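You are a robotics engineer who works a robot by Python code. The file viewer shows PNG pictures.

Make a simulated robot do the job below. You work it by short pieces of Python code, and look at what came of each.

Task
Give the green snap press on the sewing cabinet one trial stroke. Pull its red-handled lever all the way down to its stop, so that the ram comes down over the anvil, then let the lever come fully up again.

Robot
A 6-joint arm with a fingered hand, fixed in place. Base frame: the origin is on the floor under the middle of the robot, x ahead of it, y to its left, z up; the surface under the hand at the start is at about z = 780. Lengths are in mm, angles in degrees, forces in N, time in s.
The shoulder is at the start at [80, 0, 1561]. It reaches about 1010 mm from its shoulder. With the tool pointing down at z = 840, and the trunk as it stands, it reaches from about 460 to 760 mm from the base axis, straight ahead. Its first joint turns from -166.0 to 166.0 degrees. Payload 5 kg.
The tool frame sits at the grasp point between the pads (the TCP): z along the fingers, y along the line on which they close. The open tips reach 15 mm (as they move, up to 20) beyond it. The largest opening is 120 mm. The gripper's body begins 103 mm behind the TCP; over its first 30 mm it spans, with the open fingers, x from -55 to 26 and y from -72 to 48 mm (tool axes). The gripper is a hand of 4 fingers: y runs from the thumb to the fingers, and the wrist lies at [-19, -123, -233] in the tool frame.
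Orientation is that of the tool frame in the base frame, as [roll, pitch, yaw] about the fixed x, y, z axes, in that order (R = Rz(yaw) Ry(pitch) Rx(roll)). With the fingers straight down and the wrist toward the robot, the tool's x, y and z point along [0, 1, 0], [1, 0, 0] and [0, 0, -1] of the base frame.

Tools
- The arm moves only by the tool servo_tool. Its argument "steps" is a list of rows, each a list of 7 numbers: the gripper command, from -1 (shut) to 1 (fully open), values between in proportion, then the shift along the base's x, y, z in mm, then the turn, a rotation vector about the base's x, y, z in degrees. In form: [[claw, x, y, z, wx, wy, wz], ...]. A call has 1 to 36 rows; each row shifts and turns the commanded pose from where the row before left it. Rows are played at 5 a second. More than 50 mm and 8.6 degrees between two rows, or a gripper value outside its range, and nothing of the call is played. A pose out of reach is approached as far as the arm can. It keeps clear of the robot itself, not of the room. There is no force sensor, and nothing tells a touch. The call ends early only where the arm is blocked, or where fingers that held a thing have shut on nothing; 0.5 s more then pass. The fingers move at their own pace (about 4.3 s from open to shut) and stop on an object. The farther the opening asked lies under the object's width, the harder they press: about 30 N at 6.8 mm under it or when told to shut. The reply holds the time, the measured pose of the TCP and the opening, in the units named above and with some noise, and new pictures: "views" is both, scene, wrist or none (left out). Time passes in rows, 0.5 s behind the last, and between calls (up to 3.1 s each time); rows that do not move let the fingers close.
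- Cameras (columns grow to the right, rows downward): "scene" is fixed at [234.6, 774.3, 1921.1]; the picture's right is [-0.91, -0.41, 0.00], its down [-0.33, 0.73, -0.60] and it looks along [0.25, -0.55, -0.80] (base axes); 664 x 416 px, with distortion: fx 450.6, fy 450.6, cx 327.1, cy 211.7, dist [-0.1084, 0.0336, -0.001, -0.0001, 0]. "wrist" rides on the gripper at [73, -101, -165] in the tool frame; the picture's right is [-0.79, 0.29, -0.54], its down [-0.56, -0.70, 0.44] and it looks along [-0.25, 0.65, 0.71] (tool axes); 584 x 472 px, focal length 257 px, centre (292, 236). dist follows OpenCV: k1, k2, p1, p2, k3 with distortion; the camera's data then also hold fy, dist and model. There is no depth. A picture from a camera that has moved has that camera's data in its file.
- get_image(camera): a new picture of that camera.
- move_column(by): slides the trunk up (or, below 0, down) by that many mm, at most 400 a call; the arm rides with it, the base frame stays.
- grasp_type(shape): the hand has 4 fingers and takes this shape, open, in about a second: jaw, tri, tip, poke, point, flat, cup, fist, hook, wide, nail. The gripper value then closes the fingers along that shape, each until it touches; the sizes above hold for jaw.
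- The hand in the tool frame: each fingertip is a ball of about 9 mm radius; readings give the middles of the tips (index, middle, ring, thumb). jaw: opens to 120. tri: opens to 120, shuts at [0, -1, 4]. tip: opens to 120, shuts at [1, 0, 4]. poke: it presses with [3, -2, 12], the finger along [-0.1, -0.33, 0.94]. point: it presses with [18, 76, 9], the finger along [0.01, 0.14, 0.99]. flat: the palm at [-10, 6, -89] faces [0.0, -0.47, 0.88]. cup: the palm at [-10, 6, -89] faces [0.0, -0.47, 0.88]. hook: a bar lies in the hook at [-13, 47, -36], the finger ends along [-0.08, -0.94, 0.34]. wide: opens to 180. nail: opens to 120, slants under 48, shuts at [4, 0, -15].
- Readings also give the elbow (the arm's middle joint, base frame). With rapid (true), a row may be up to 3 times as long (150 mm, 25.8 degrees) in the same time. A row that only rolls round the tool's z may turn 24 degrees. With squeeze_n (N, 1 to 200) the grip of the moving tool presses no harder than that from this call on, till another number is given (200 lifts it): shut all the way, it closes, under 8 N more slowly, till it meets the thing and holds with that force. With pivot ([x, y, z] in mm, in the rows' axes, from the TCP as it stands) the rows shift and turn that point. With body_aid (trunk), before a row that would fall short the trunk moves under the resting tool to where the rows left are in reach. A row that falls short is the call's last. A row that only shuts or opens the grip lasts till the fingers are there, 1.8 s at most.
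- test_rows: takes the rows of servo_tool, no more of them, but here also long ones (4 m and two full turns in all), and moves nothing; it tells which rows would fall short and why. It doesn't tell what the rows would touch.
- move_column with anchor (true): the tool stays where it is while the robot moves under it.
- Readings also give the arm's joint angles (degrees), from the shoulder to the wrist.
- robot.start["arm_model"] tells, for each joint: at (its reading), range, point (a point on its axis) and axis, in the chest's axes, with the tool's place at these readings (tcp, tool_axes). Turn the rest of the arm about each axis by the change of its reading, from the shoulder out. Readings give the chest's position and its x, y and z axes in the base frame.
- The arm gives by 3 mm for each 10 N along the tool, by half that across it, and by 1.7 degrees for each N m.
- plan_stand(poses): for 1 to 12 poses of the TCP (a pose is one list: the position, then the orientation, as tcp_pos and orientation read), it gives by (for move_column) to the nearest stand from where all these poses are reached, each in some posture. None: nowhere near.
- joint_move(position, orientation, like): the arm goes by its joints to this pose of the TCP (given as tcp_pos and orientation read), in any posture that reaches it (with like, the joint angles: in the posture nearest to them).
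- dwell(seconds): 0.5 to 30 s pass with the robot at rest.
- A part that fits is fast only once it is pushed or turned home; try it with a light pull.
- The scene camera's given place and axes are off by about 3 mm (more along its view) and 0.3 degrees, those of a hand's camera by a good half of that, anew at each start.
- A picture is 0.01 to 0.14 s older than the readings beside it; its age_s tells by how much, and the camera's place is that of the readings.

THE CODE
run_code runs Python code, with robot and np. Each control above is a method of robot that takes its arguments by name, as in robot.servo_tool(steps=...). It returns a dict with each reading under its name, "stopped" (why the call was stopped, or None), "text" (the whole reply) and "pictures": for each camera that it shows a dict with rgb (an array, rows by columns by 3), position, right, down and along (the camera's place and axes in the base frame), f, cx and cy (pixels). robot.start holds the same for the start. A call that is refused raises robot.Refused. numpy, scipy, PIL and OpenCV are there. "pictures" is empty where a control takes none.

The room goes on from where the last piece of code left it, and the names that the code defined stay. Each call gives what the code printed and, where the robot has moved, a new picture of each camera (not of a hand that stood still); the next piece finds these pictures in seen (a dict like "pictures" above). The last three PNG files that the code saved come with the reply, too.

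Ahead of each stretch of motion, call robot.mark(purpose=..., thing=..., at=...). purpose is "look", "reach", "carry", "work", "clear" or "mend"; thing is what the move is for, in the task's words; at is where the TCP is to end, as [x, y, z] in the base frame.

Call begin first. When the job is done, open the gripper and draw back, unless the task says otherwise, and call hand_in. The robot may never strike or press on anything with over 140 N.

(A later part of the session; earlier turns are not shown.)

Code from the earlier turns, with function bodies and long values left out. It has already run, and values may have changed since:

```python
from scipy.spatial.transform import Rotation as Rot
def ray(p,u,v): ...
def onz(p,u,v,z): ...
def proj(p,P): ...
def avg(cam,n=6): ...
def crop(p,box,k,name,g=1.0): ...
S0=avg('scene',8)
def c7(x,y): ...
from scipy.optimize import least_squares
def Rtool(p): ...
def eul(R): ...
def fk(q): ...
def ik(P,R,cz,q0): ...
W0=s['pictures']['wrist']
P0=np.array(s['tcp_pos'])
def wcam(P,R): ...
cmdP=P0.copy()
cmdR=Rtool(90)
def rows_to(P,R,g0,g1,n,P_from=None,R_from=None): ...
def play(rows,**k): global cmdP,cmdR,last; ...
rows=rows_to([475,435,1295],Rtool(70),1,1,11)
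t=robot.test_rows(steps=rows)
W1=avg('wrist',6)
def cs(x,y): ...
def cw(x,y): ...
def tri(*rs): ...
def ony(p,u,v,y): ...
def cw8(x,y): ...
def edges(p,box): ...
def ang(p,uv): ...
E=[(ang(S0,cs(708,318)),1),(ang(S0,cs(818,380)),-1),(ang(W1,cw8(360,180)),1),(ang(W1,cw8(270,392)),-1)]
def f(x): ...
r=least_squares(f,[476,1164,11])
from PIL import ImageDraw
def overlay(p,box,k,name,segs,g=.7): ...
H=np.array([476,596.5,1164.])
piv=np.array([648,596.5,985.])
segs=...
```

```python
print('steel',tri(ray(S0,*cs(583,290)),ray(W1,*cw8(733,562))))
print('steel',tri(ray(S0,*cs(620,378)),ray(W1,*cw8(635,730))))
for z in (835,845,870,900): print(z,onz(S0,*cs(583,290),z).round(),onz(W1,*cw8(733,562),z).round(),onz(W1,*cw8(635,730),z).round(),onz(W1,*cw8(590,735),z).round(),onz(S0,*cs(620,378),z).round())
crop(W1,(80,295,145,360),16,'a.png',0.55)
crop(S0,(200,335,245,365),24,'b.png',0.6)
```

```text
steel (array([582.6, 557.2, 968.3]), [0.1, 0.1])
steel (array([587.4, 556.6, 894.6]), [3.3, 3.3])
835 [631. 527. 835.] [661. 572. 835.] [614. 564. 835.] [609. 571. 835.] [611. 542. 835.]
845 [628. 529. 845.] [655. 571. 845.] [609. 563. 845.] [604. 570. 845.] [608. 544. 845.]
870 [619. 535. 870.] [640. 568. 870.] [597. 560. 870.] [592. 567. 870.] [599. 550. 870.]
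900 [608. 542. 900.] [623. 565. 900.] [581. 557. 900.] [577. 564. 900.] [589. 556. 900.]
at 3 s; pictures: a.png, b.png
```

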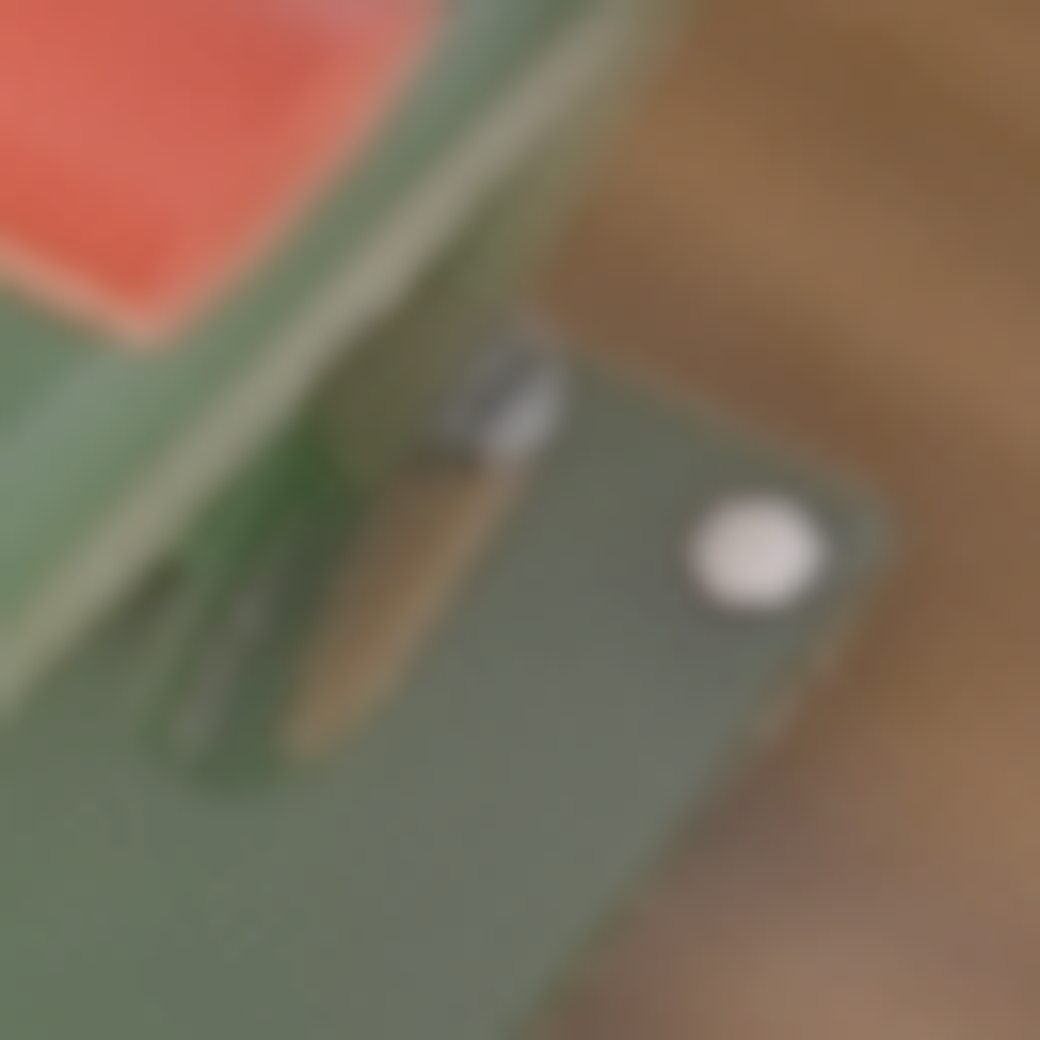

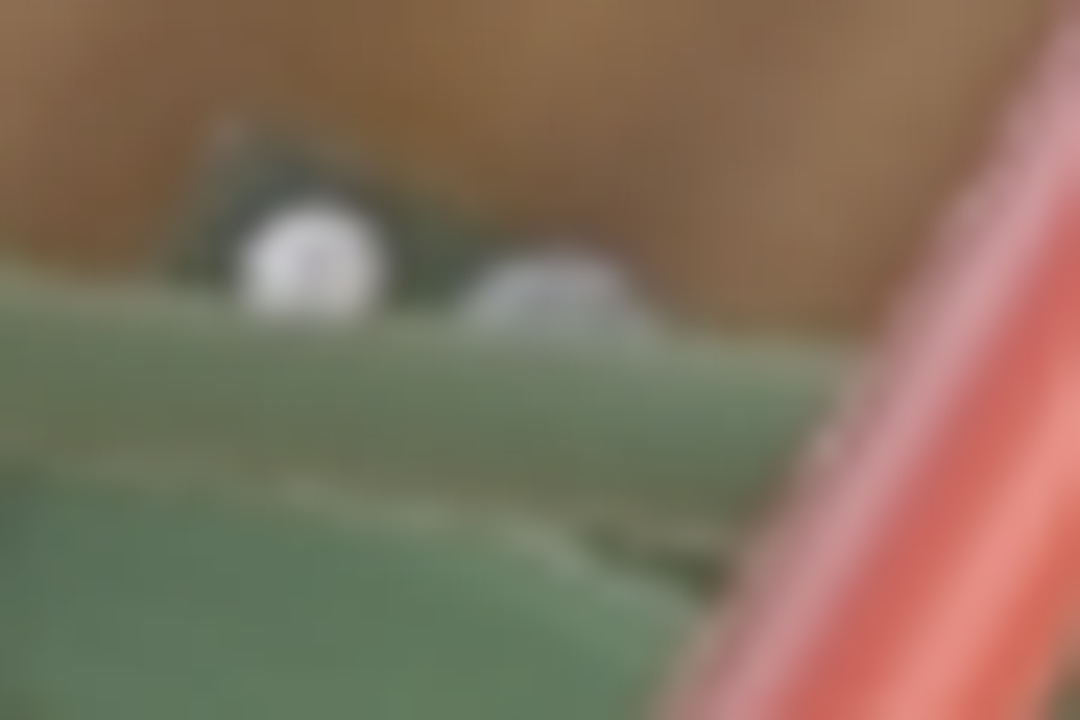

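```python
H=np.array([478,596,1159.]); piv=np.array([646,596,985.]); L=np.linalg.norm(H-piv); a0=np.degrees(np.arctan2(H[2]-piv[2],piv[0]-H[0])); print(L,a0)
def hp(a): return piv+L*np.array([-np.cos(np.radians(a)),0,np.sin(np.radians(a))])
for off in (15,20):
  for cz in (1281,1241,1201,1161):
    R=Rtool(a0+off); q,e,pp=ik(H+[0,3,0]-60*R[:,2],R,cz,[-70,50,0,85,-60,-100,40]); print(off,cz,'pre',q.round(),round(e,1),pp[3].round())
    for a in (a0,20,0,-15,-30):
        q,e,pp=ik(hp(a)+[0,3,0],Rtool(a+off),cz,q)
        if a<=0: print('     ',round(a),q.round(),round(e,1),pp[3].round(),pp[5].round())
```

```text
241.8677324489565 46.005086005254185
15 1281 pre [ -76.   59.    0.   85.  -65. -101.   35.] 0.0 [ 172.  356. 1103.]
      0 [ -83.   31.    0.   61. -112.  -83.   90.] 0.0 [108. 241. 952.] [147. 580. 927.]
      -15 [ -80.   45.    0.   12. -126. -101.  122.] 7.2 [ 133.  311. 1022.] [178. 572. 805.]
      -30 [ -75.   39.    0.   12. -139. -102.  127.] 73.3 [155. 278. 991.] [218. 511. 749.]
15 1241 pre [ -76.   63.    0.   84.  -65. -103.   33.] 0.0 [ 175.  368. 1092.]
      0 [ -83.   31.    0.   68. -111.  -81.   84.] 0.0 [108. 240. 912.] [147. 580. 927.]
      -15 [ -80.   37.    0.   35. -128.  -93.  110.] 0.0 [127. 272. 940.] [179. 580. 799.]
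      -30 [ -75.   42.    0.   12. -140. -103.  125.] 52.3 [159. 288. 962.] [225. 529. 729.]
15 1201 pre [ -76.   68.    0.   81.  -66. -104.   31.] 0.0 [ 177.  379. 1084.]
      0 [ -83.   32.    0.   74. -110.  -78.   78.] 0.0 [109. 244. 874.] [147. 580. 927.]
      -15 [ -80.   34.    0.   49. -128.  -87.  102.] 0.0 [124. 252. 883.] [179. 580. 800.]
      -30 [ -75.   44.    0.   12. -141. -104.  124.] 32.1 [163. 298. 934.] [232. 548. 711.]
15 1161 pre [ -76.   73.    0.   78.  -66. -104.   29.] 0.0 [ 179.  387. 1077.]
      0 [ -83.   33.    0.   78. -109.  -77.   72.] 0.0 [110. 251. 840.] [147. 580. 927.]
      -15 [ -80.   32.    0.   58. -127.  -82.   96.] 0.0 [122. 244. 836.] [179. 580. 800.]
      -30 [ -74.   46.    0.   12. -142. -104.  122.] 12.9 [167. 308. 907.] [239. 566. 695.]
20 1281 pre [ -74.   62.    0.   83.  -61. -105.   35.] 0.0 [ 184.  361. 1121.]
      0 [ -84.   31.    0.   65. -106.  -82.   86.] 0.0 [107. 239. 951.] [143. 580. 949.]
      -15 [ -81.   41.    0.   25. -123.  -96.  115.] 0.0 [125. 290. 997.] [170. 580. 820.]
      -30 [ -76.   40.    0.   12. -135. -101.  127.] 61.7 [151. 283. 996.] [209. 521. 757.]
20 1241 pre [ -74.   66.    0.   81.  -61. -106.   33.] 0.0 [ 187.  372. 1111.]
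      0 [ -84.   31.    0.   71. -105.  -81.   80.] 0.0 [107. 241. 913.] [143. 580. 949.]
      -15 [ -81.   34.    0.   44. -123.  -89.  105.] 0.0 [120. 258. 927.] [170. 580. 820.]
      -30 [ -76.   42.    0.   12. -136. -102.  125.] 41.1 [154. 293. 967.] [215. 539. 737.]
20 1201 pre [ -74.   71.    0.   79.  -62. -107.   31.] 0.0 [ 190.  381. 1104.]
      0 [ -84.   32.    0.   77. -104.  -79.   74.] 0.0 [107. 247. 877.] [143. 580. 949.]
      -15 [ -81.   32.    0.   55. -123.  -84.   97.] 0.0 [119. 246. 877.] [170. 580. 820.]
      -30 [ -76.   45.    0.   12. -136. -103.  123.] 21.3 [157. 304. 939.] [221. 558. 720.]
20 1161 pre [ -74.   76.    0.   75.  -62. -108.   29.] 0.0 [ 192.  388. 1099.]
      0 [ -84.   34.    0.   81. -103.  -78.   68.] 0.0 [108. 256. 844.] [143. 580. 949.]
      -15 [ -81.   31.    0.   63. -122.  -80.   91.] 0.0 [118. 242. 834.] [170. 580. 820.]
      -30 [ -76.   47.    0.   12. -137. -103.  121.] 2.4 [161. 314. 912.] [228. 577. 704.]
at 3 s; pictures: none, as the robot has not moved
```

```python
off=18; Rg=Rtool(a0+off); pre=H+[0,3,0]-65*Rg[:,2]
rows=rows_to(pre,Rg,1,0.1,8)
print(robot.test_rows(steps=rows)['text'])
robot.mark(purpose='reach',thing='red handle of the snap press lever',at=[float(x) for x in pre])
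play(rows)
W2a=avg('wrist',4)
r=robot.move_column(by=-360,anchor=True); print(r['text'],r['stopped'])
W2=avg('wrist',6)
crop(W2,(100,200,380,472),4,'a.png',0.7)
```

```text
every row is in reach
fingertips at the last pose, as now bent (base frame): [[511.0, 607.0, 1244.0], [513.0, 585.0, 1244.0], [510.0, 563.0, 1248.0], [386.0, 599.0, 1186.0]]
clock: 4.9
tcp_pos: [447.2, 599.0, 1217.1]
orientation: [154.1, 0.1, 89.9]
width: 65.6
shape: jaw
fingertips: [[7.9, 40.7, 5.1], [-14.2, 42.6, 5.3], [-35.2, 43.1, -0.4], [-0.2, -40.9, 2.8]]
joint angles: [-75.0, 37.3, 0.0, 78.6, -59.4, -89.7, 60.3]
elbow: [154.4, 266.9, 1259.7]
joints allow a turn about the tool's z of: [60.0, -190.0]
trunk travel left (down, up): [-840.0, 0.0]
chest position: [0.6, 0.5, 1561.4]
chest axes: [[1.0, 0.0, 0.0], [0.0, 1.0, -0.0005], [0.0, 0.0005, 1.0]]
stopped None cmd [ 449.5  599.  1217.4] [154.   0.  90.]
clock: 10.5
tcp_pos: [447.6, 598.9, 1218.5]
orientation: [154.1, 0.0, 90.0]
width: 65.8
shape: jaw
fingertips: [[8.2, 42.4, 5.1], [-13.8, 42.2, 5.3], [-35.2, 43.1, -0.4], [0.0, -43.0, 3.3]]
joint angles: [-75.0, 70.2, 0.0, 79.7, -63.6, -106.2, 30.1]
elbow: [183.5, 385.8, 1100.3]
trunk travel left (down, up): [-480.0, 360.0]
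chest position: [-0.0, 1.0, 1202.3]
chest axes: [[1.0, 0.0, 0.0], [0.0, 1.0, -0.0002], [0.0, 0.0002, 1.0]] None
at 11 s; pictures: scene, wrist, a.png
```

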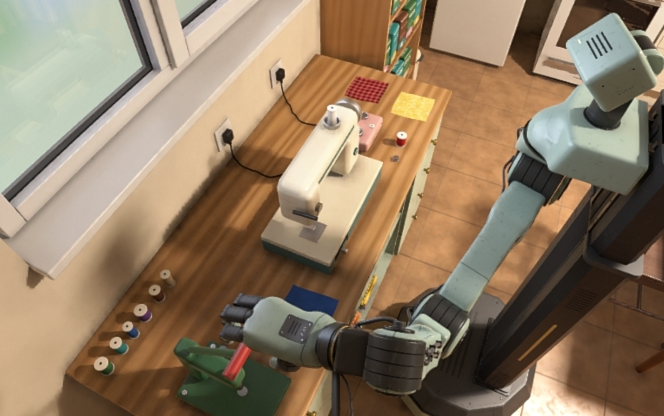

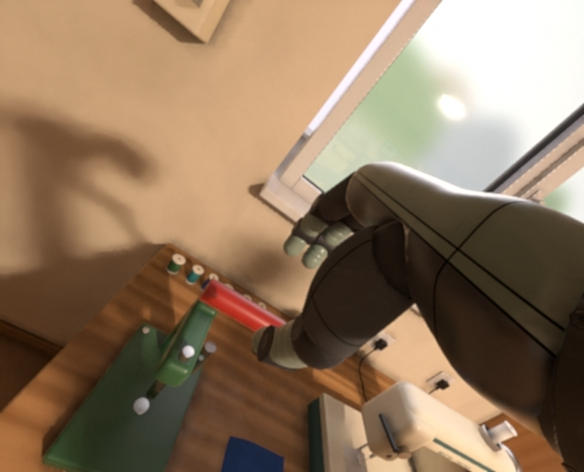

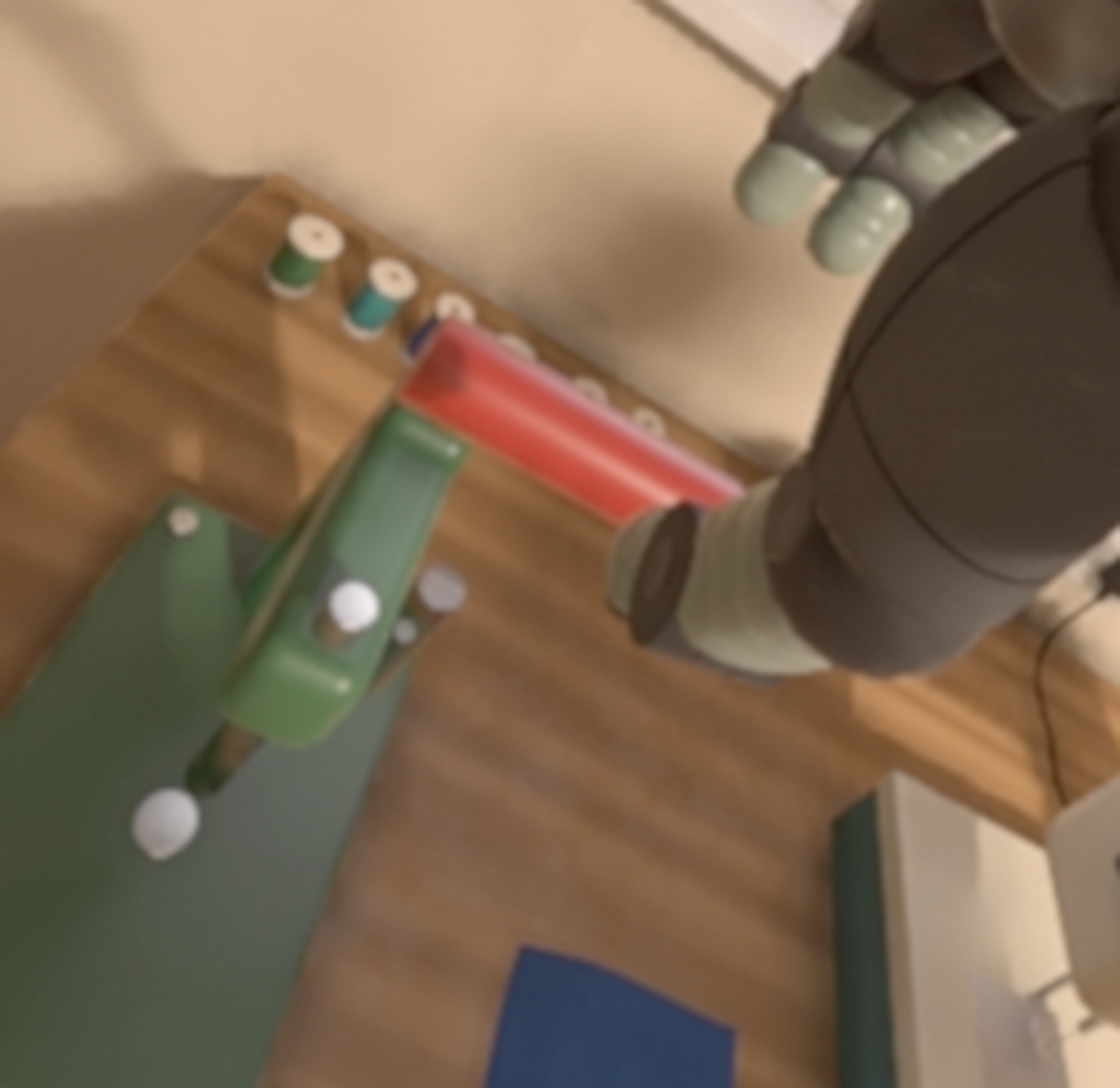

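```python
def c2(x,y): return (100+(x+.5)/4-.5,200+(y+.5)/4-.5)
print('anvil',tri(ray(W1,*cw(177,692)),ray(W2,*c2(166,822))),tri(ray(S0,*cs(776,712)),ray(W1,*cw(177,692)),ray(W2,*c2(166,822))))
print('ramtop',tri(ray(W1,*cw(263,490)),ray(W2,*c2(353,606))))
print('steel',tri(ray(W1,*cw8(733,562)),ray(W2,*c2(442,589))))
print('screw+',tri(ray(S0,*cs(195,724)),ray(W2,*c2(183,520))),'screw-',tri(ray(W1,*cw(509,517)),ray(W2,*c2(405,630))))
print('spool',tri(ray(W1,*cw(493,124)),ray(W2,*c2(317,236))),'cloth',tri(ray(W1,*cw(592,826)),ray(W2,*c2(523,947))))
print('hend+',tri(ray(S0,*cs(628,576)),ray(W2,*c2(421,358))))
E2=[(ang(W2,c2(600,402)),1),(ang(W2,c2(540,482)),-1)]
for EE in (E+E2,E[:2]+E2):
    f=lambda x:[(d[0]*(x[1]-o[1])-d[1]*(x[0]-o[0]))+sg*x[2] for (o,d),sg in EE]
    r=least_squares(f,[476,1164,11]); print(r.x.round(1),r.fun.round(1))
o,rr=ray(W2,*c2(203,780)); print('ram tip',o+rr*(535-o[0])/rr[0])
segs=[[H-[0,45,0],H+[0,45,0]],[H,piv],[piv-[0,25,0],piv+[0,25,0]],[[534.7,596.5,838],[534.7,596.5,999]]]
overlay(W2,(120,260,300,430),6,'a.png',segs)
```

```text
anvil (array([544.5, 600.7, 812.2]), [0.3, 0.3]) (array([538. , 598.6, 826.8]), [3.7, 0.8, 4.1])
ramtop (array([545.1, 600.8, 979. ]), [0.2, 0.2])
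steel (array([599.4, 560.7, 940.7]), [0.7, 0.7])
screw+ (array([659.7, 662. , 829.9]), [4.2, 4.2]) screw- (array([668.2, 537.1, 817.8]), [0.0, 0.0])
spool (array([890.1, 701.9, 834.4]), [0.6, 0.6]) cloth (array([565.1, 416.6, 792.3]), [0.0, 0.0])
hend+ (array([ 482.5,  642. , 1149.3]), [3.3, 3.3])
[ 482.1 1150.5   11.4] [ 0.7  0.  -0.7 -0.6  0.   0.6]
[ 481.8 1150.4   11.3] [ 0.3 -0.3 -0.3  0.3]
ram tip [535.         603.26252957 866.92316003]
at 11 s; pictures: a.png
```

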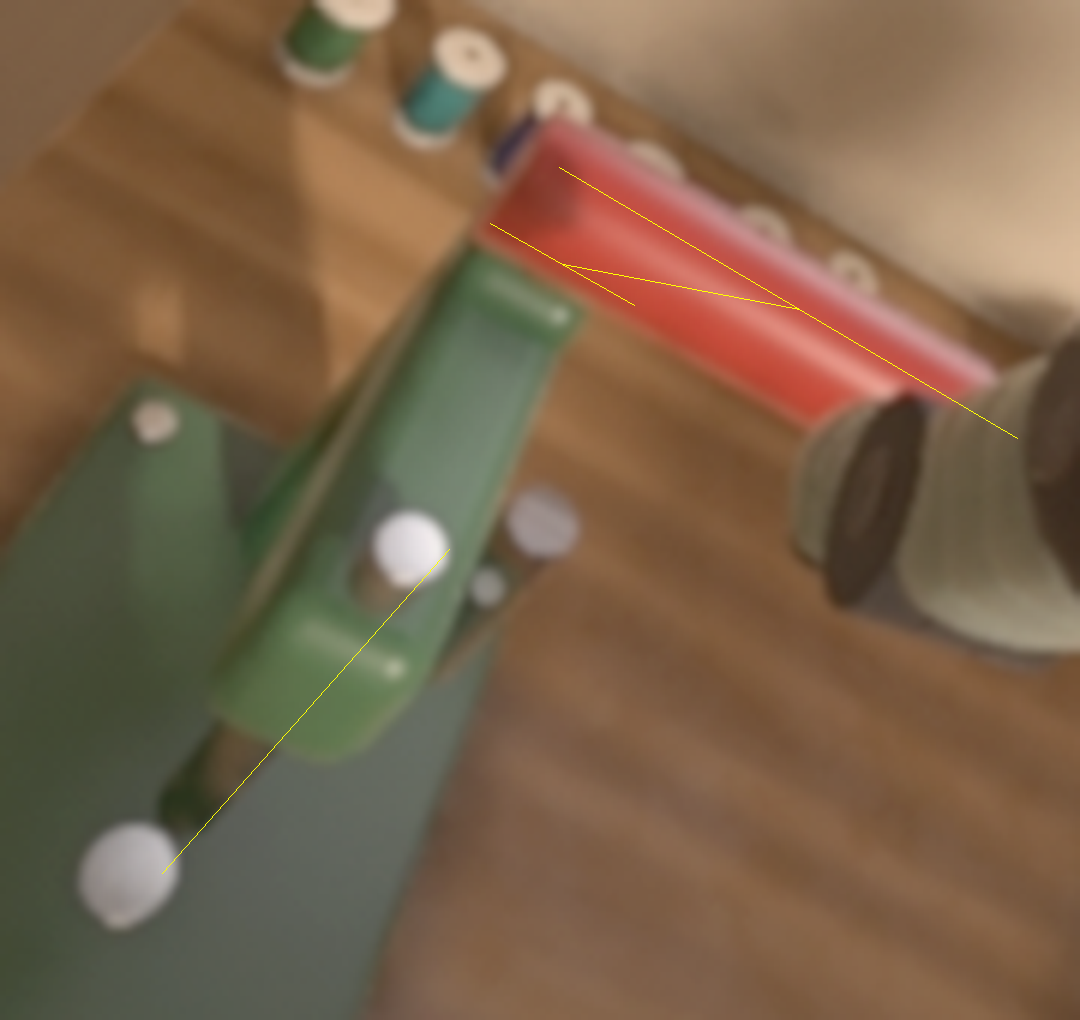

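```python
obs={'anvil':{'S':cs(776,712),'1':cw(177,692),'2':c2(166,822)},
'ramtop':{'1':cw(263,490),'2':c2(353,606)},
'screw+':{'S':cs(195,724),'2':c2(183,520)},
'screw-':{'S':cs(480,262),'1':cw(509,517),'2':c2(405,630)},
'spool':{'S':(101.2,363.3),'1':cw(493,124),'2':c2(317,236)},
'spool2':{'S':(115.6,343.0),'1':cw(577,171),'2':c2(393,277)},
'cloth':{'S':c7(855,183),'1':cw(592,826),'2':c2(523,947)},
'cloth2':{'S':(294.3,285.2),'1':cw(826,917),'2':c2(736,1029),'0':(36.5,394)},
'hend-':{'S':cs(897,120),'1':cw(394,420)},
'hend+':{'S':cs(628,576),'2':c2(421,358)},
'corner':{'S':cs(1255,592),'1':cw(162,1018)},
'root':{'S':cs(228,295),'1':cw(472,302)},
'rear-y':{'S':cs(180,175),'1':cw8(912,172)},'rear+y':{'S':cs(88,308),'1':cw8(772,95)},
'tcorner':{'S':(66,372),'1':cw(490,62),'2':c2(275,176)},
'spool4':{'S':(140.5,310),'1':cw(706,252),'0':(49.5,195)},
'spool5':{'S':(154.5,290),'1':cw(786,296),'0':(75.5,210.5)}}
cams={'S':S0,'0':W0,'1':W1,'2':W2}; names=list(obs)
def adj(p,d):
    q=dict(p); B=np.stack([p['right'],p['down'],p['along']],1); q['position']=p['position']+B@d[:3]
    B=B@Rot.from_rotvec(d[3:6],degrees=True).as_matrix(); q['right'],q['down'],q['along']=B.T; return q
def res(x):
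    C={'S':adj(S0,x[:6])}
    for i,k in enumerate('012'): C[k]=adj(cams[k],x[6:12]+x[12+6*i:18+6*i])
    X=dict(zip(names,x[30:].reshape(-1,3))); out=[x[:6]/[3,3,6,.3,.3,.3],x[6:12]/[1.8,1.8,3,.18,.18,.18],x[12:30]/np.tile([.5,.5,.5,.05,.05,.05],3)]
    for n in names:
        for k,uv in obs[n].items(): out.append((proj(C[k],X[n])[0]-uv)/(0.4 if n in('anvil','ramtop','screw+','screw-') else 0.9))
    out.append([(X['cloth'][2]-783)/4,(X['cloth2'][2]-783)/4,(X['tcorner'][2]-780)/4,X['hend-'][2]-X['hend+'][2],X['screw+'][2]-X['screw-'][2]]); out.append(X['anvil'][:2]-X['ramtop'][:2])
    return np.concatenate(out)
x0=np.r_[np.zeros(30),np.concatenate([tri(*[ray(cams[k],*uv) for k,uv in obs[n].items()])[0] for n in names])]
ba=least_squares(res,x0,loss='soft_l1'); print(ba.cost,ba.x[:12].round(2),np.abs(ba.fun).max())
X=dict(zip(names,ba.x[30:].reshape(-1,3)))
for n in names: print(n,X[n].round(1))
Sa=adj(S0,ba.x[:6]); W1a=adj(W1,ba.x[6:12]+ba.x[18:24]); W2b=adj(W2,ba.x[6:12]+ba.x[24:30])
EE=[(ang(Sa,cs(708,318)),1),(ang(Sa,cs(818,380)),-1),(ang(W1a,cw8(360,180)),1),(ang(W1a,cw8(270,392)),-1),(ang(W2b,c2(600,402)),1),(ang(W2b,c2(540,482)),-1)]
r=least_squares(lambda x:[(d[0]*(x[1]-o[1])-d[1]*(x[0]-o[0]))+sg*x[2] for (o,d),sg in EE],[476,1164,11]); print(r.x.round(1),r.fun.round(1))
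```

```text
6.648494798283631 [-0.38  1.71 -3.19 -0.13 -0.34 -0.06  0.46  0.34  0.45 -0.07  0.01  0.04] 1.1936965856909865
anvil [546.  600.  808.6]
ramtop [546.1 600.  977.2]
screw+ [670.9 665.2 812.7]
screw- [671.2 535.7 812.8]
spool [894.2 701.5 830.3]
spool2 [895.3 642.5 831.6]
cloth [568.3 413.6 784.2]
cloth2 [572.2 279.8 782.8]
hend- [ 485.3  554.4 1146.6]
hend+ [ 485.3  644.5 1146.3]
corner [454.2 524.5 807.7]
root [657.4 598.7 970.4]
rear-y [679.1 582.8 974.7]
rear+y [680.1 617.1 973.5]
tcorner [996.2 758.3 778.9]
spool4 [899.5 538.7 821.7]
spool5 [896.4 474.9 828.3]
[ 485.3 1146.9   11.5] [ 0.4 -0.4 -0.   0.  -0.3  0.4]
at 11 s; pictures: none, as the robot has not moved
```

```python
H=np.array([485.3,599.7,1146.6])
for P in (ony(W1a,*cw8(570,221),599.7),ony(W1a,*cw8(720,204),599.7),ony(Sa,*cs(330,303),599.7),ony(Sa,*cs(665,329),599.7)):
    print(P,np.degrees(np.arctan2(H[2]-P[2],P[0]-H[0])).round(1))
piv=np.array([657,599.7,964.]); L=np.linalg.norm(H-piv); a0=np.degrees(np.arctan2(H[2]-piv[2],piv[0]-H[0])); print(L,a0)
bias=cmdP-np.array(robot.get_image(camera='wrist').get('tcp_pos',[447.6,598.9,1218.5])); print('bias',bias)
G=H+[0,3,0]+2*Rg[:,2]
cmdP=np.array([447.6,598.9,1218.5])+[1,0,0]
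rows=rows_to(G,Rg,0.1,-0.15,5)
robot.mark(purpose='reach',thing='red handle of the snap press lever',at=[float(x) for x in G])
play(rows)
W3=avg('wrist',4); crop(W3,(160,220,380,420),5,'a.png',0.7)
```

```text
[ 562.3  599.7 1067.9] 45.6
[ 624.2  599.7 1006. ] 45.3
[ 617.5  599.7 1009.7] 46.0
[ 510.6  599.7 1125. ] 40.5
250.6464641681585 46.762142465967386
bias [ 1.91106151  0.1        -1.07585787]
clock: 11.9
tcp_pos: [486.3, 601.7, 1144.3]
orientation: [154.1, 0.0, 90.0]
width: 50.8
shape: jaw
fingertips: [[6.9, 34.8, 4.9], [-14.0, 34.3, 4.7], [-34.9, 35.4, 0.1], [-0.5, -34.3, 3.4]]
joint angles: [-71.7, 63.0, 0.0, 80.2, -59.6, -101.5, 35.3]
elbow: [199.2, 363.0, 1052.9]
joints allow a turn about the tool's z of: [40.0, -110.0]
trunk travel left (down, up): [-480.0, 360.0]
chest position: [0.1, 1.0, 1202.3]
chest axes: [[1.0, 0.0, -0.0001], [0.0, 1.0, -0.0002], [0.0001, 0.0002, 1.0]]
stopped None cmd [ 486.2  602.7 1144.8] [154.   0.  90.]
at 12 s; pictures: scene, wrist, a.png
```

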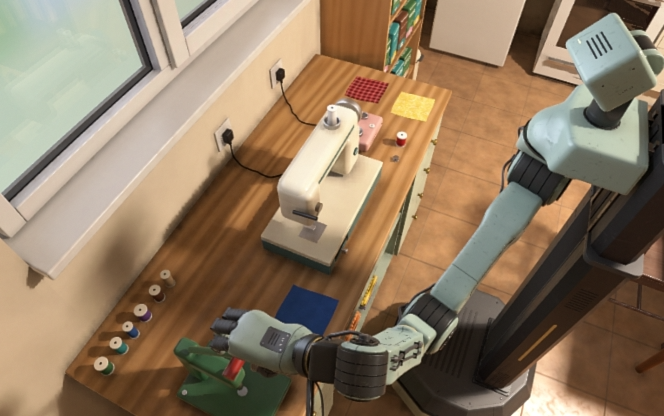

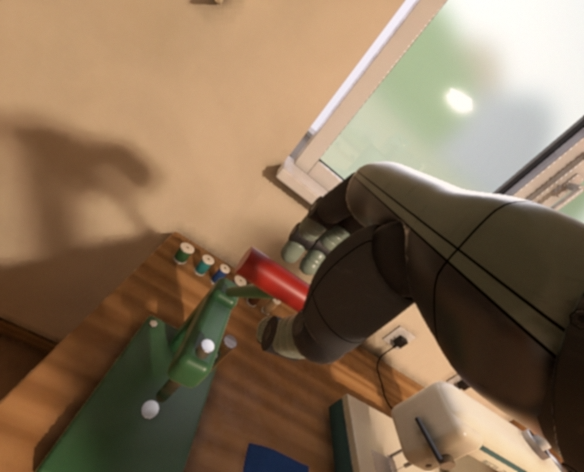

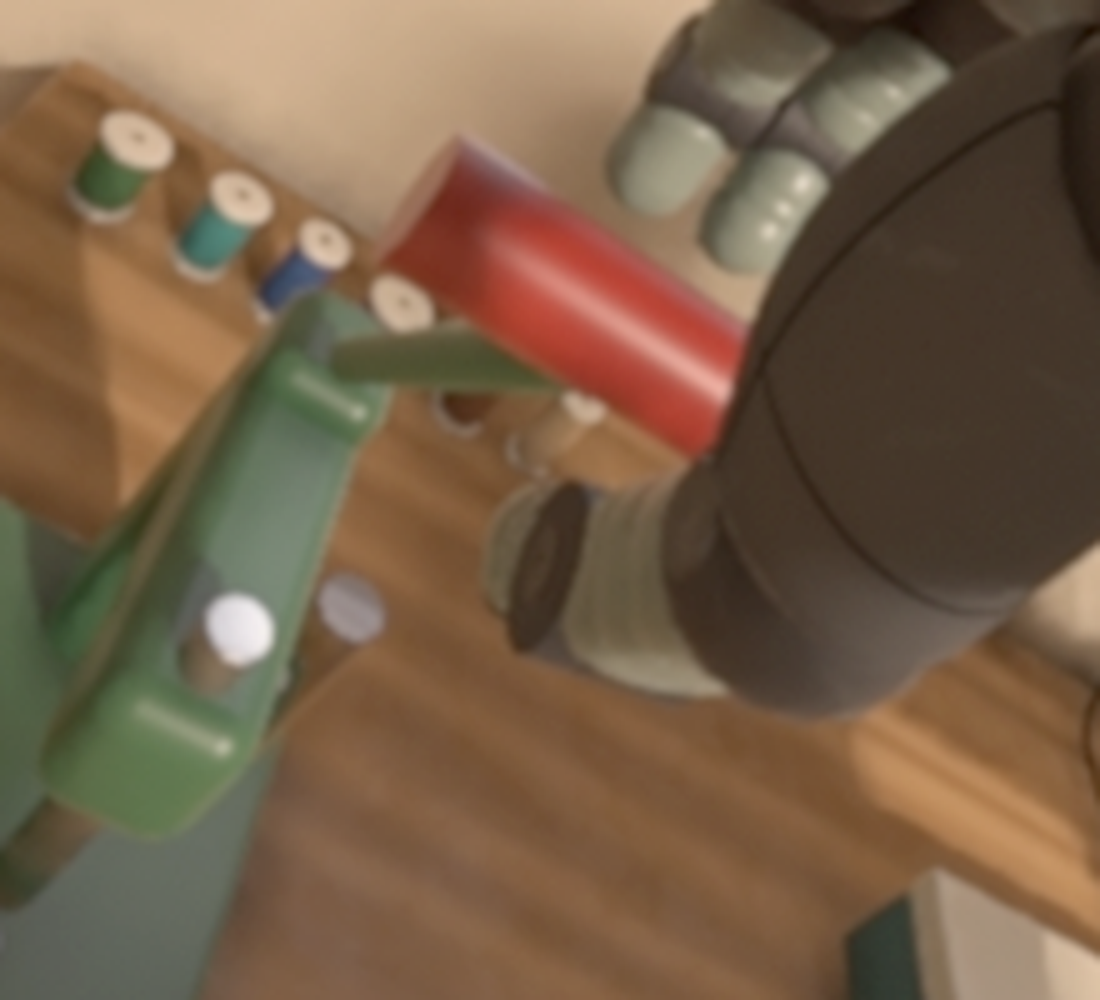

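```python
piv=np.array([659,599.7,969.]); L=np.linalg.norm(H-piv); a0=np.degrees(np.arctan2(H[2]-piv[2],piv[0]-H[0])); print(L,a0)
def c3(x,y): return (160+(x+.5)/5-.5,220+(y+.5)/5-.5)
W3a=adj(W3,ba.x[6:12])
E3=EE+[(ang(W3a,c3(640,255)),1),(ang(W3a,c3(640,425)),-1)]
r=least_squares(lambda x:[(d[0]*(x[1]-o[1])-d[1]*(x[0]-o[0]))+sg*x[2] for (o,d),sg in E3],[476,1164,11]); print(r.x.round(1),r.fun.round(1))
if np.linalg.norm(r.x[:2]-H[[0,2]])<3:
    robot.mark(purpose='reach',thing='red handle of the snap press lever',at=[float(x) for x in G])
    play([[-1,0,0,0,0,0,0]])
    W4=avg('wrist',4); crop(W4,(120,220,360,440),5,'a.png',0.7)
```

```text
248.4219193227521 45.636049988214445
[ 485.6 1146.4   11.4] [ 0.3 -0.2 -0.2  0.2 -0.7  0.3  0.6 -0.3]
clock: 14.0
tcp_pos: [486.2, 602.9, 1143.9]
orientation: [154.2, 0.4, 90.1]
width: 16.9
shape: jaw
fingertips: [[7.1, 16.9, 4.4], [-15.5, 17.3, 3.8], [-35.9, 18.1, 0.0], [0.4, -17.9, 3.1]]
joint angles: [-71.6, 62.9, 0.0, 80.3, -59.5, -101.4, 35.1]
elbow: [199.2, 363.0, 1052.9]
joints allow a turn about the tool's z of: [40.0, -110.0]
trunk travel left (down, up): [-480.0, 360.0]
chest position: [0.5, 1.3, 1202.3]
chest axes: [[1.0, -0.0001, -0.0004], [0.0001, 1.0, -0.0005], [0.0004, 0.0005, 1.0]]
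stopped None cmd [ 486.2  602.7 1144.8] [154.   0.  90.]
at 14 s; pictures: scene, wrist, a.png
```

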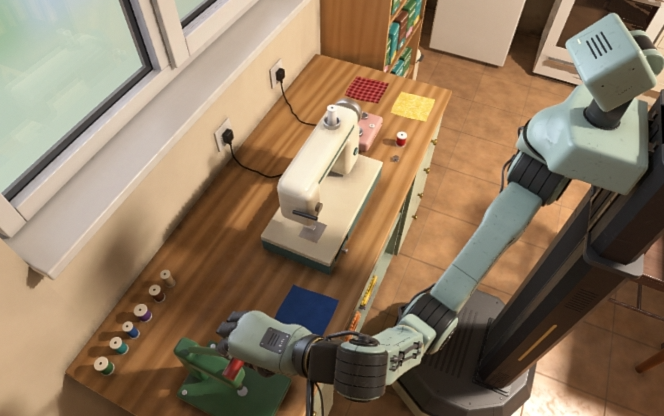

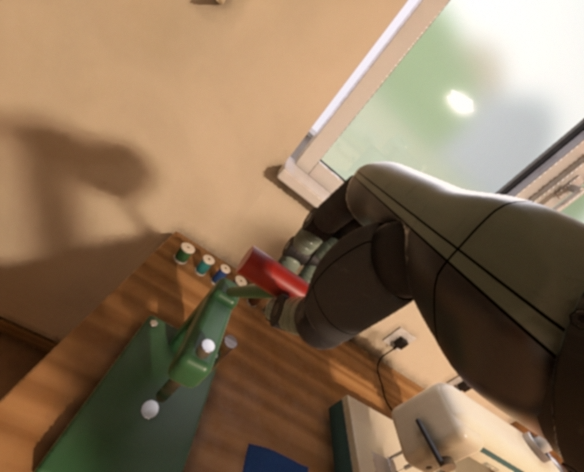

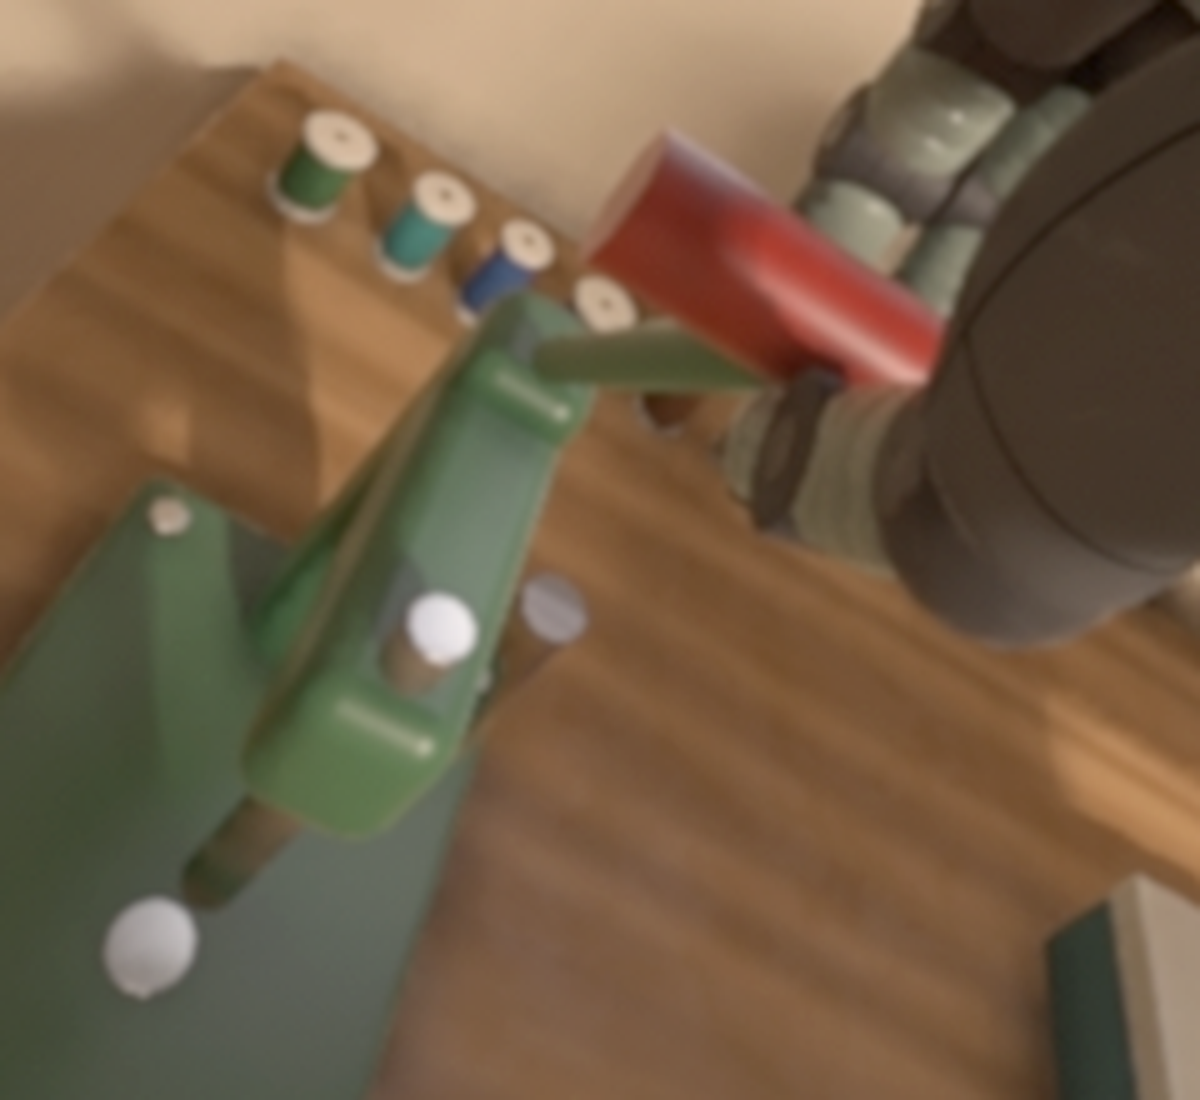

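```python
def arc(ds,g=-1,rot=1.0):
    P=cmdP.copy(); rows=[]
    for d in ds:
        Q=piv+Rot.from_rotvec([0,-d,0],degrees=True).apply(P-piv); rows.append([g]+[float(x) for x in Q-P]+[0,float(-d*rot),0]); P=Q
    return rows,[float(x) for x in P]
def state(name='a.png',box=(90,220,370,472)):
    rs=[robot.get_image(camera='wrist') for i in range(1)]
    P=np.array(last['tcp_pos']); d=P-piv; a=np.arctan2(d[2],-d[0]); e=P-cmdP
    Rm=Rot.from_euler('xyz',last['orientation'],degrees=True).as_matrix()
    print('angle',np.degrees(a).round(1),'lag up',(e@[np.sin(a),0,np.cos(a)]).round(1),'radial out',(e@[-np.cos(a),0,np.sin(a)]).round(1),'y',e[1].round(1),'rot',Rot.from_matrix(Rm@cmdR.T).as_rotvec(degrees=True).round(1))
    W=avg('wrist',4); Wa=adj(W,ba.x[6:12])
    overlay(Wa,box,4,name,[[[546,612,z],[546,618+6*(z%50==0),z]] for z in range(810,990,10)])
    return Wa
rows,end=arc([2,3,4,4,4,4,4,3])
print(robot.test_rows(steps=rows)['text'])
robot.mark(purpose='work',thing='red-handled lever of the snap press',at=end)
play(rows); W5=state()
```

```text
every row is in reach
fingertips at the last pose, as now bent (base frame): [[436.0, 609.0, 1054.0], [436.0, 587.0, 1054.0], [434.0, 566.0, 1058.0], [415.0, 602.0, 1027.0]]
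clock: 16.0
tcp_pos: [427.5, 604.1, 1044.8]
orientation: [125.4, 0.4, 90.2]
width: 16.4
shape: jaw
fingertips: [[8.5, 17.0, 4.9], [-15.5, 17.3, 3.8], [-35.9, 18.1, 0.0], [0.4, -17.9, 3.1]]
joint angles: [-81.7, 39.7, 0.0, 86.0, -86.3, -82.1, 53.7]
elbow: [123.7, 283.8, 909.9]
joints allow a turn about the tool's z of: [50.0, -140.0]
trunk travel left (down, up): [-480.0, 360.0]
chest position: [1.2, 0.4, 1201.4]
chest axes: [[1.0, -0.0003, -0.001], [0.0003, 1.0, 0.0], [0.001, 0.0, 1.0]]
stopped None cmd [ 423.9  602.7 1043.1] [126.  -0.  90.]
angle 18.1 lag up 2.8 radial out -2.9 y 1.4 rot [-0.4 -0.6  0.2]
at 16 s; pictures: scene, wrist, a.png
```

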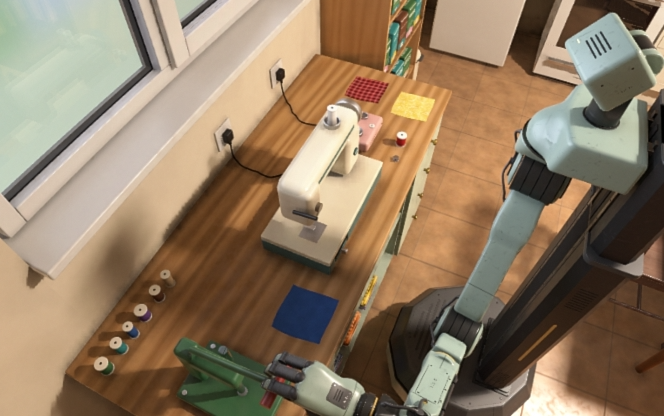

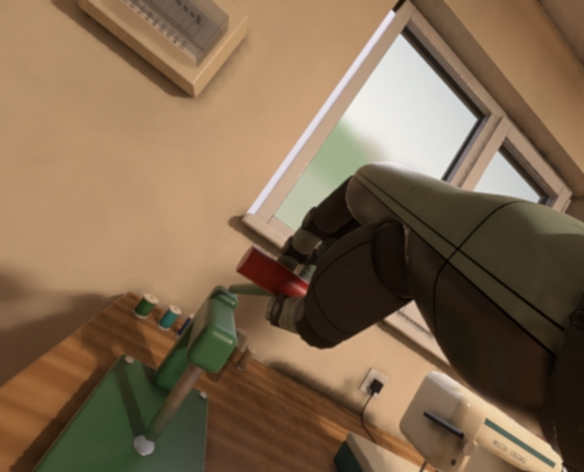

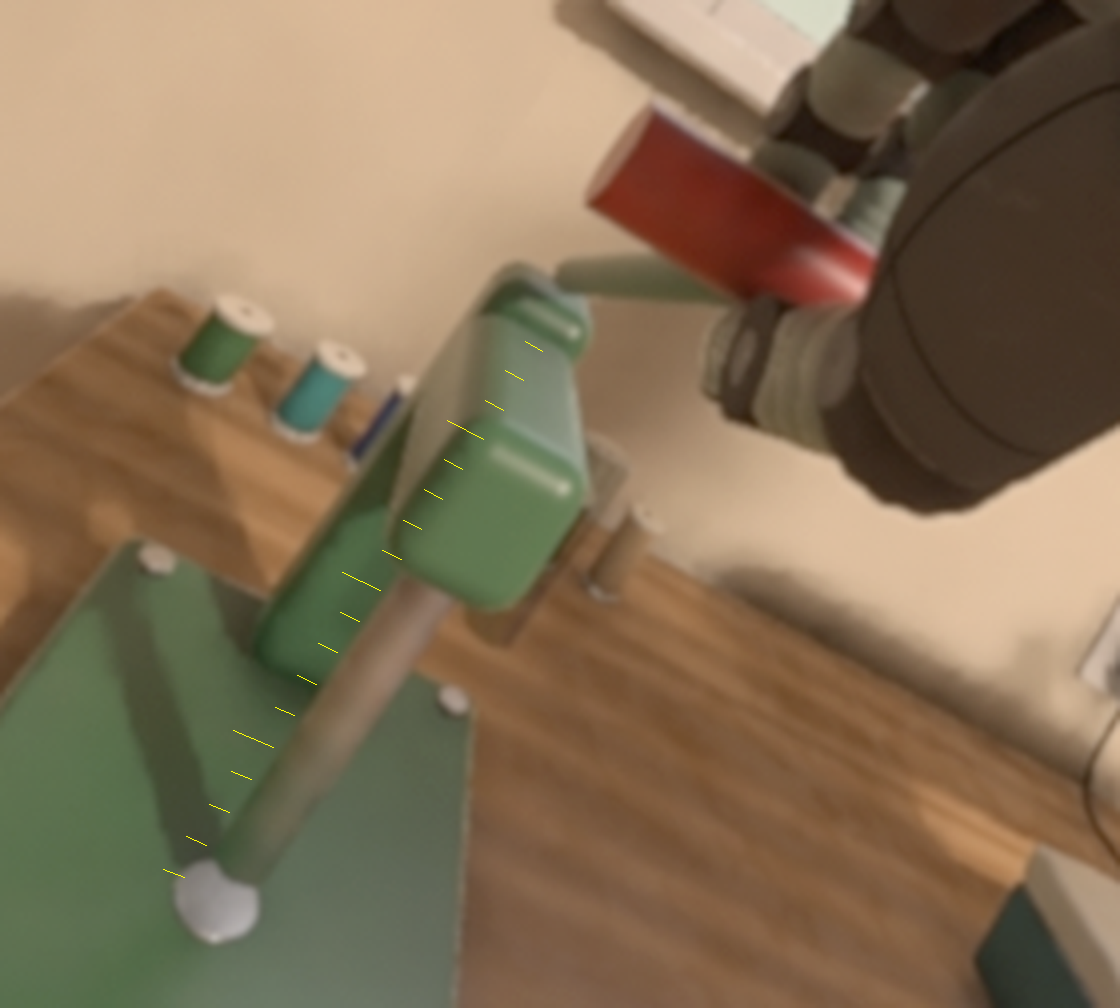

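```python
def c5(x,y): return (90+(x+.5)/4-.5,220+(y+.5)/4-.5)
print('root',tri(ray(W5,*c5(560,275)),ray(W1a,*cw(455,303))), 'tip',ony(W5,*c5(243,860),600))
piv=np.array([661.,599.7,973.])
rows,end=arc([2,2,2])
for r_ in rows: r_[1]+=0.6
robot.mark(purpose='work',thing='red-handled lever of the snap press',at=end)
play(rows); W6=state()
```

```text
root (array([645.4, 602.2, 982.7]), [1.9, 1.9]) tip [550.5 600.  816.4]
clock: 17.0
tcp_pos: [422.5, 602.3, 1019.7]
orientation: [119.8, 0.1, 90.0]
width: 16.0
shape: jaw
fingertips: [[8.5, 17.0, 4.9], [-15.5, 17.3, 3.8], [-35.9, 18.1, 0.0], [0.4, -17.9, 3.1]]
joint angles: [-82.4, 36.4, 0.0, 82.9, -92.6, -79.8, 61.3]
elbow: [116.8, 271.8, 895.7]
joints allow a turn about the tool's z of: [60.0, -150.0]
trunk travel left (down, up): [-480.0, 360.0]
chest position: [0.7, 0.2, 1201.4]
chest axes: [[1.0, 0.0, -0.0006], [0.0, 1.0, 0.0002], [0.0006, -0.0002, 1.0]]
stopped None cmd [ 419.6  602.7 1017.9] [120.  -0.  90.]
angle 11.1 lag up 2.3 radial out -2.5 y -0.4 rot [-0.1 -0.2  0. ]
at 17 s; pictures: scene, wrist, a.png
```

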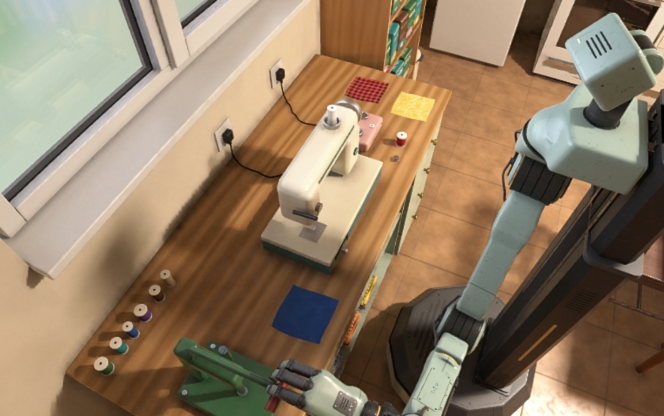

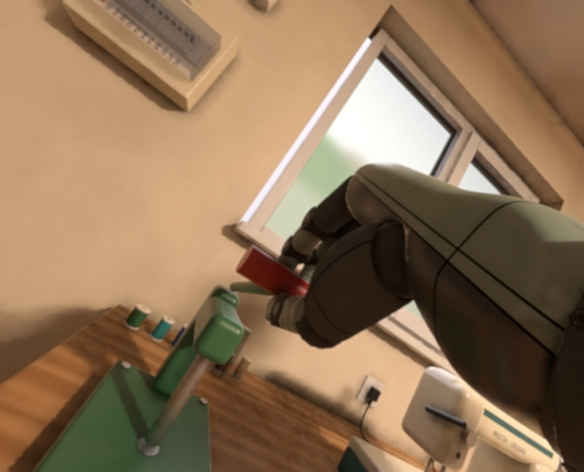

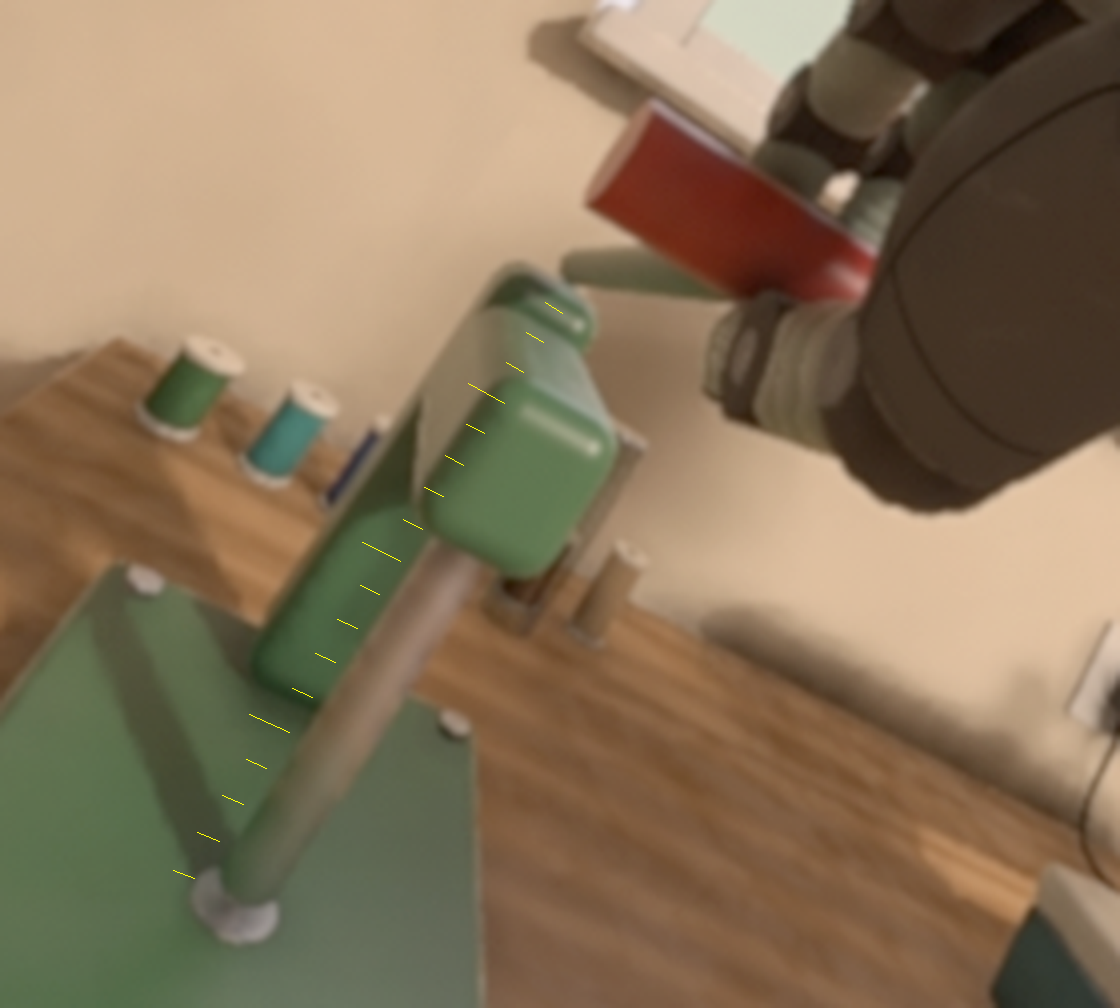

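```python
def circ(c,r): t=np.linspace(0,2*np.pi,40); return np.stack([c[0]+r*np.cos(t),c[1]+r*np.sin(t),np.full(40,c[2])],1)
print(ony(W5,*c5(563,272),600),ony(W6,*c5(572,267),600))
print('anvil',tri(ray(W6,*c5(235,905)),ray(W5,*c5(217,900)),ray(W1a,*cw(177,692)),ray(W2b,*c2(166,822))))
overlay(W5,(125,415,185,465),16,'a.png',[circ([546,600,809],11),circ([546,600,820],7)],0.6)
overlay(W6,(125,415,185,465),16,'b.png',[circ([546,600,809],11),circ([546,600,813],7)],0.6)
W4a=adj(W4,ba.x[6:12]); overlay(W4a,(130,375,190,425),16,'c.png',[circ([546,600,809],11),circ([546,600,855],7)],0.6)
```

```text
[666.9 600.  981.3] [645.2 600.  985.8]
anvil (array([546.3, 599.9, 807.5]), [0.9, 0.9, 0.3, 0.4])
at 17 s; pictures: a.png, b.png, c.png
```

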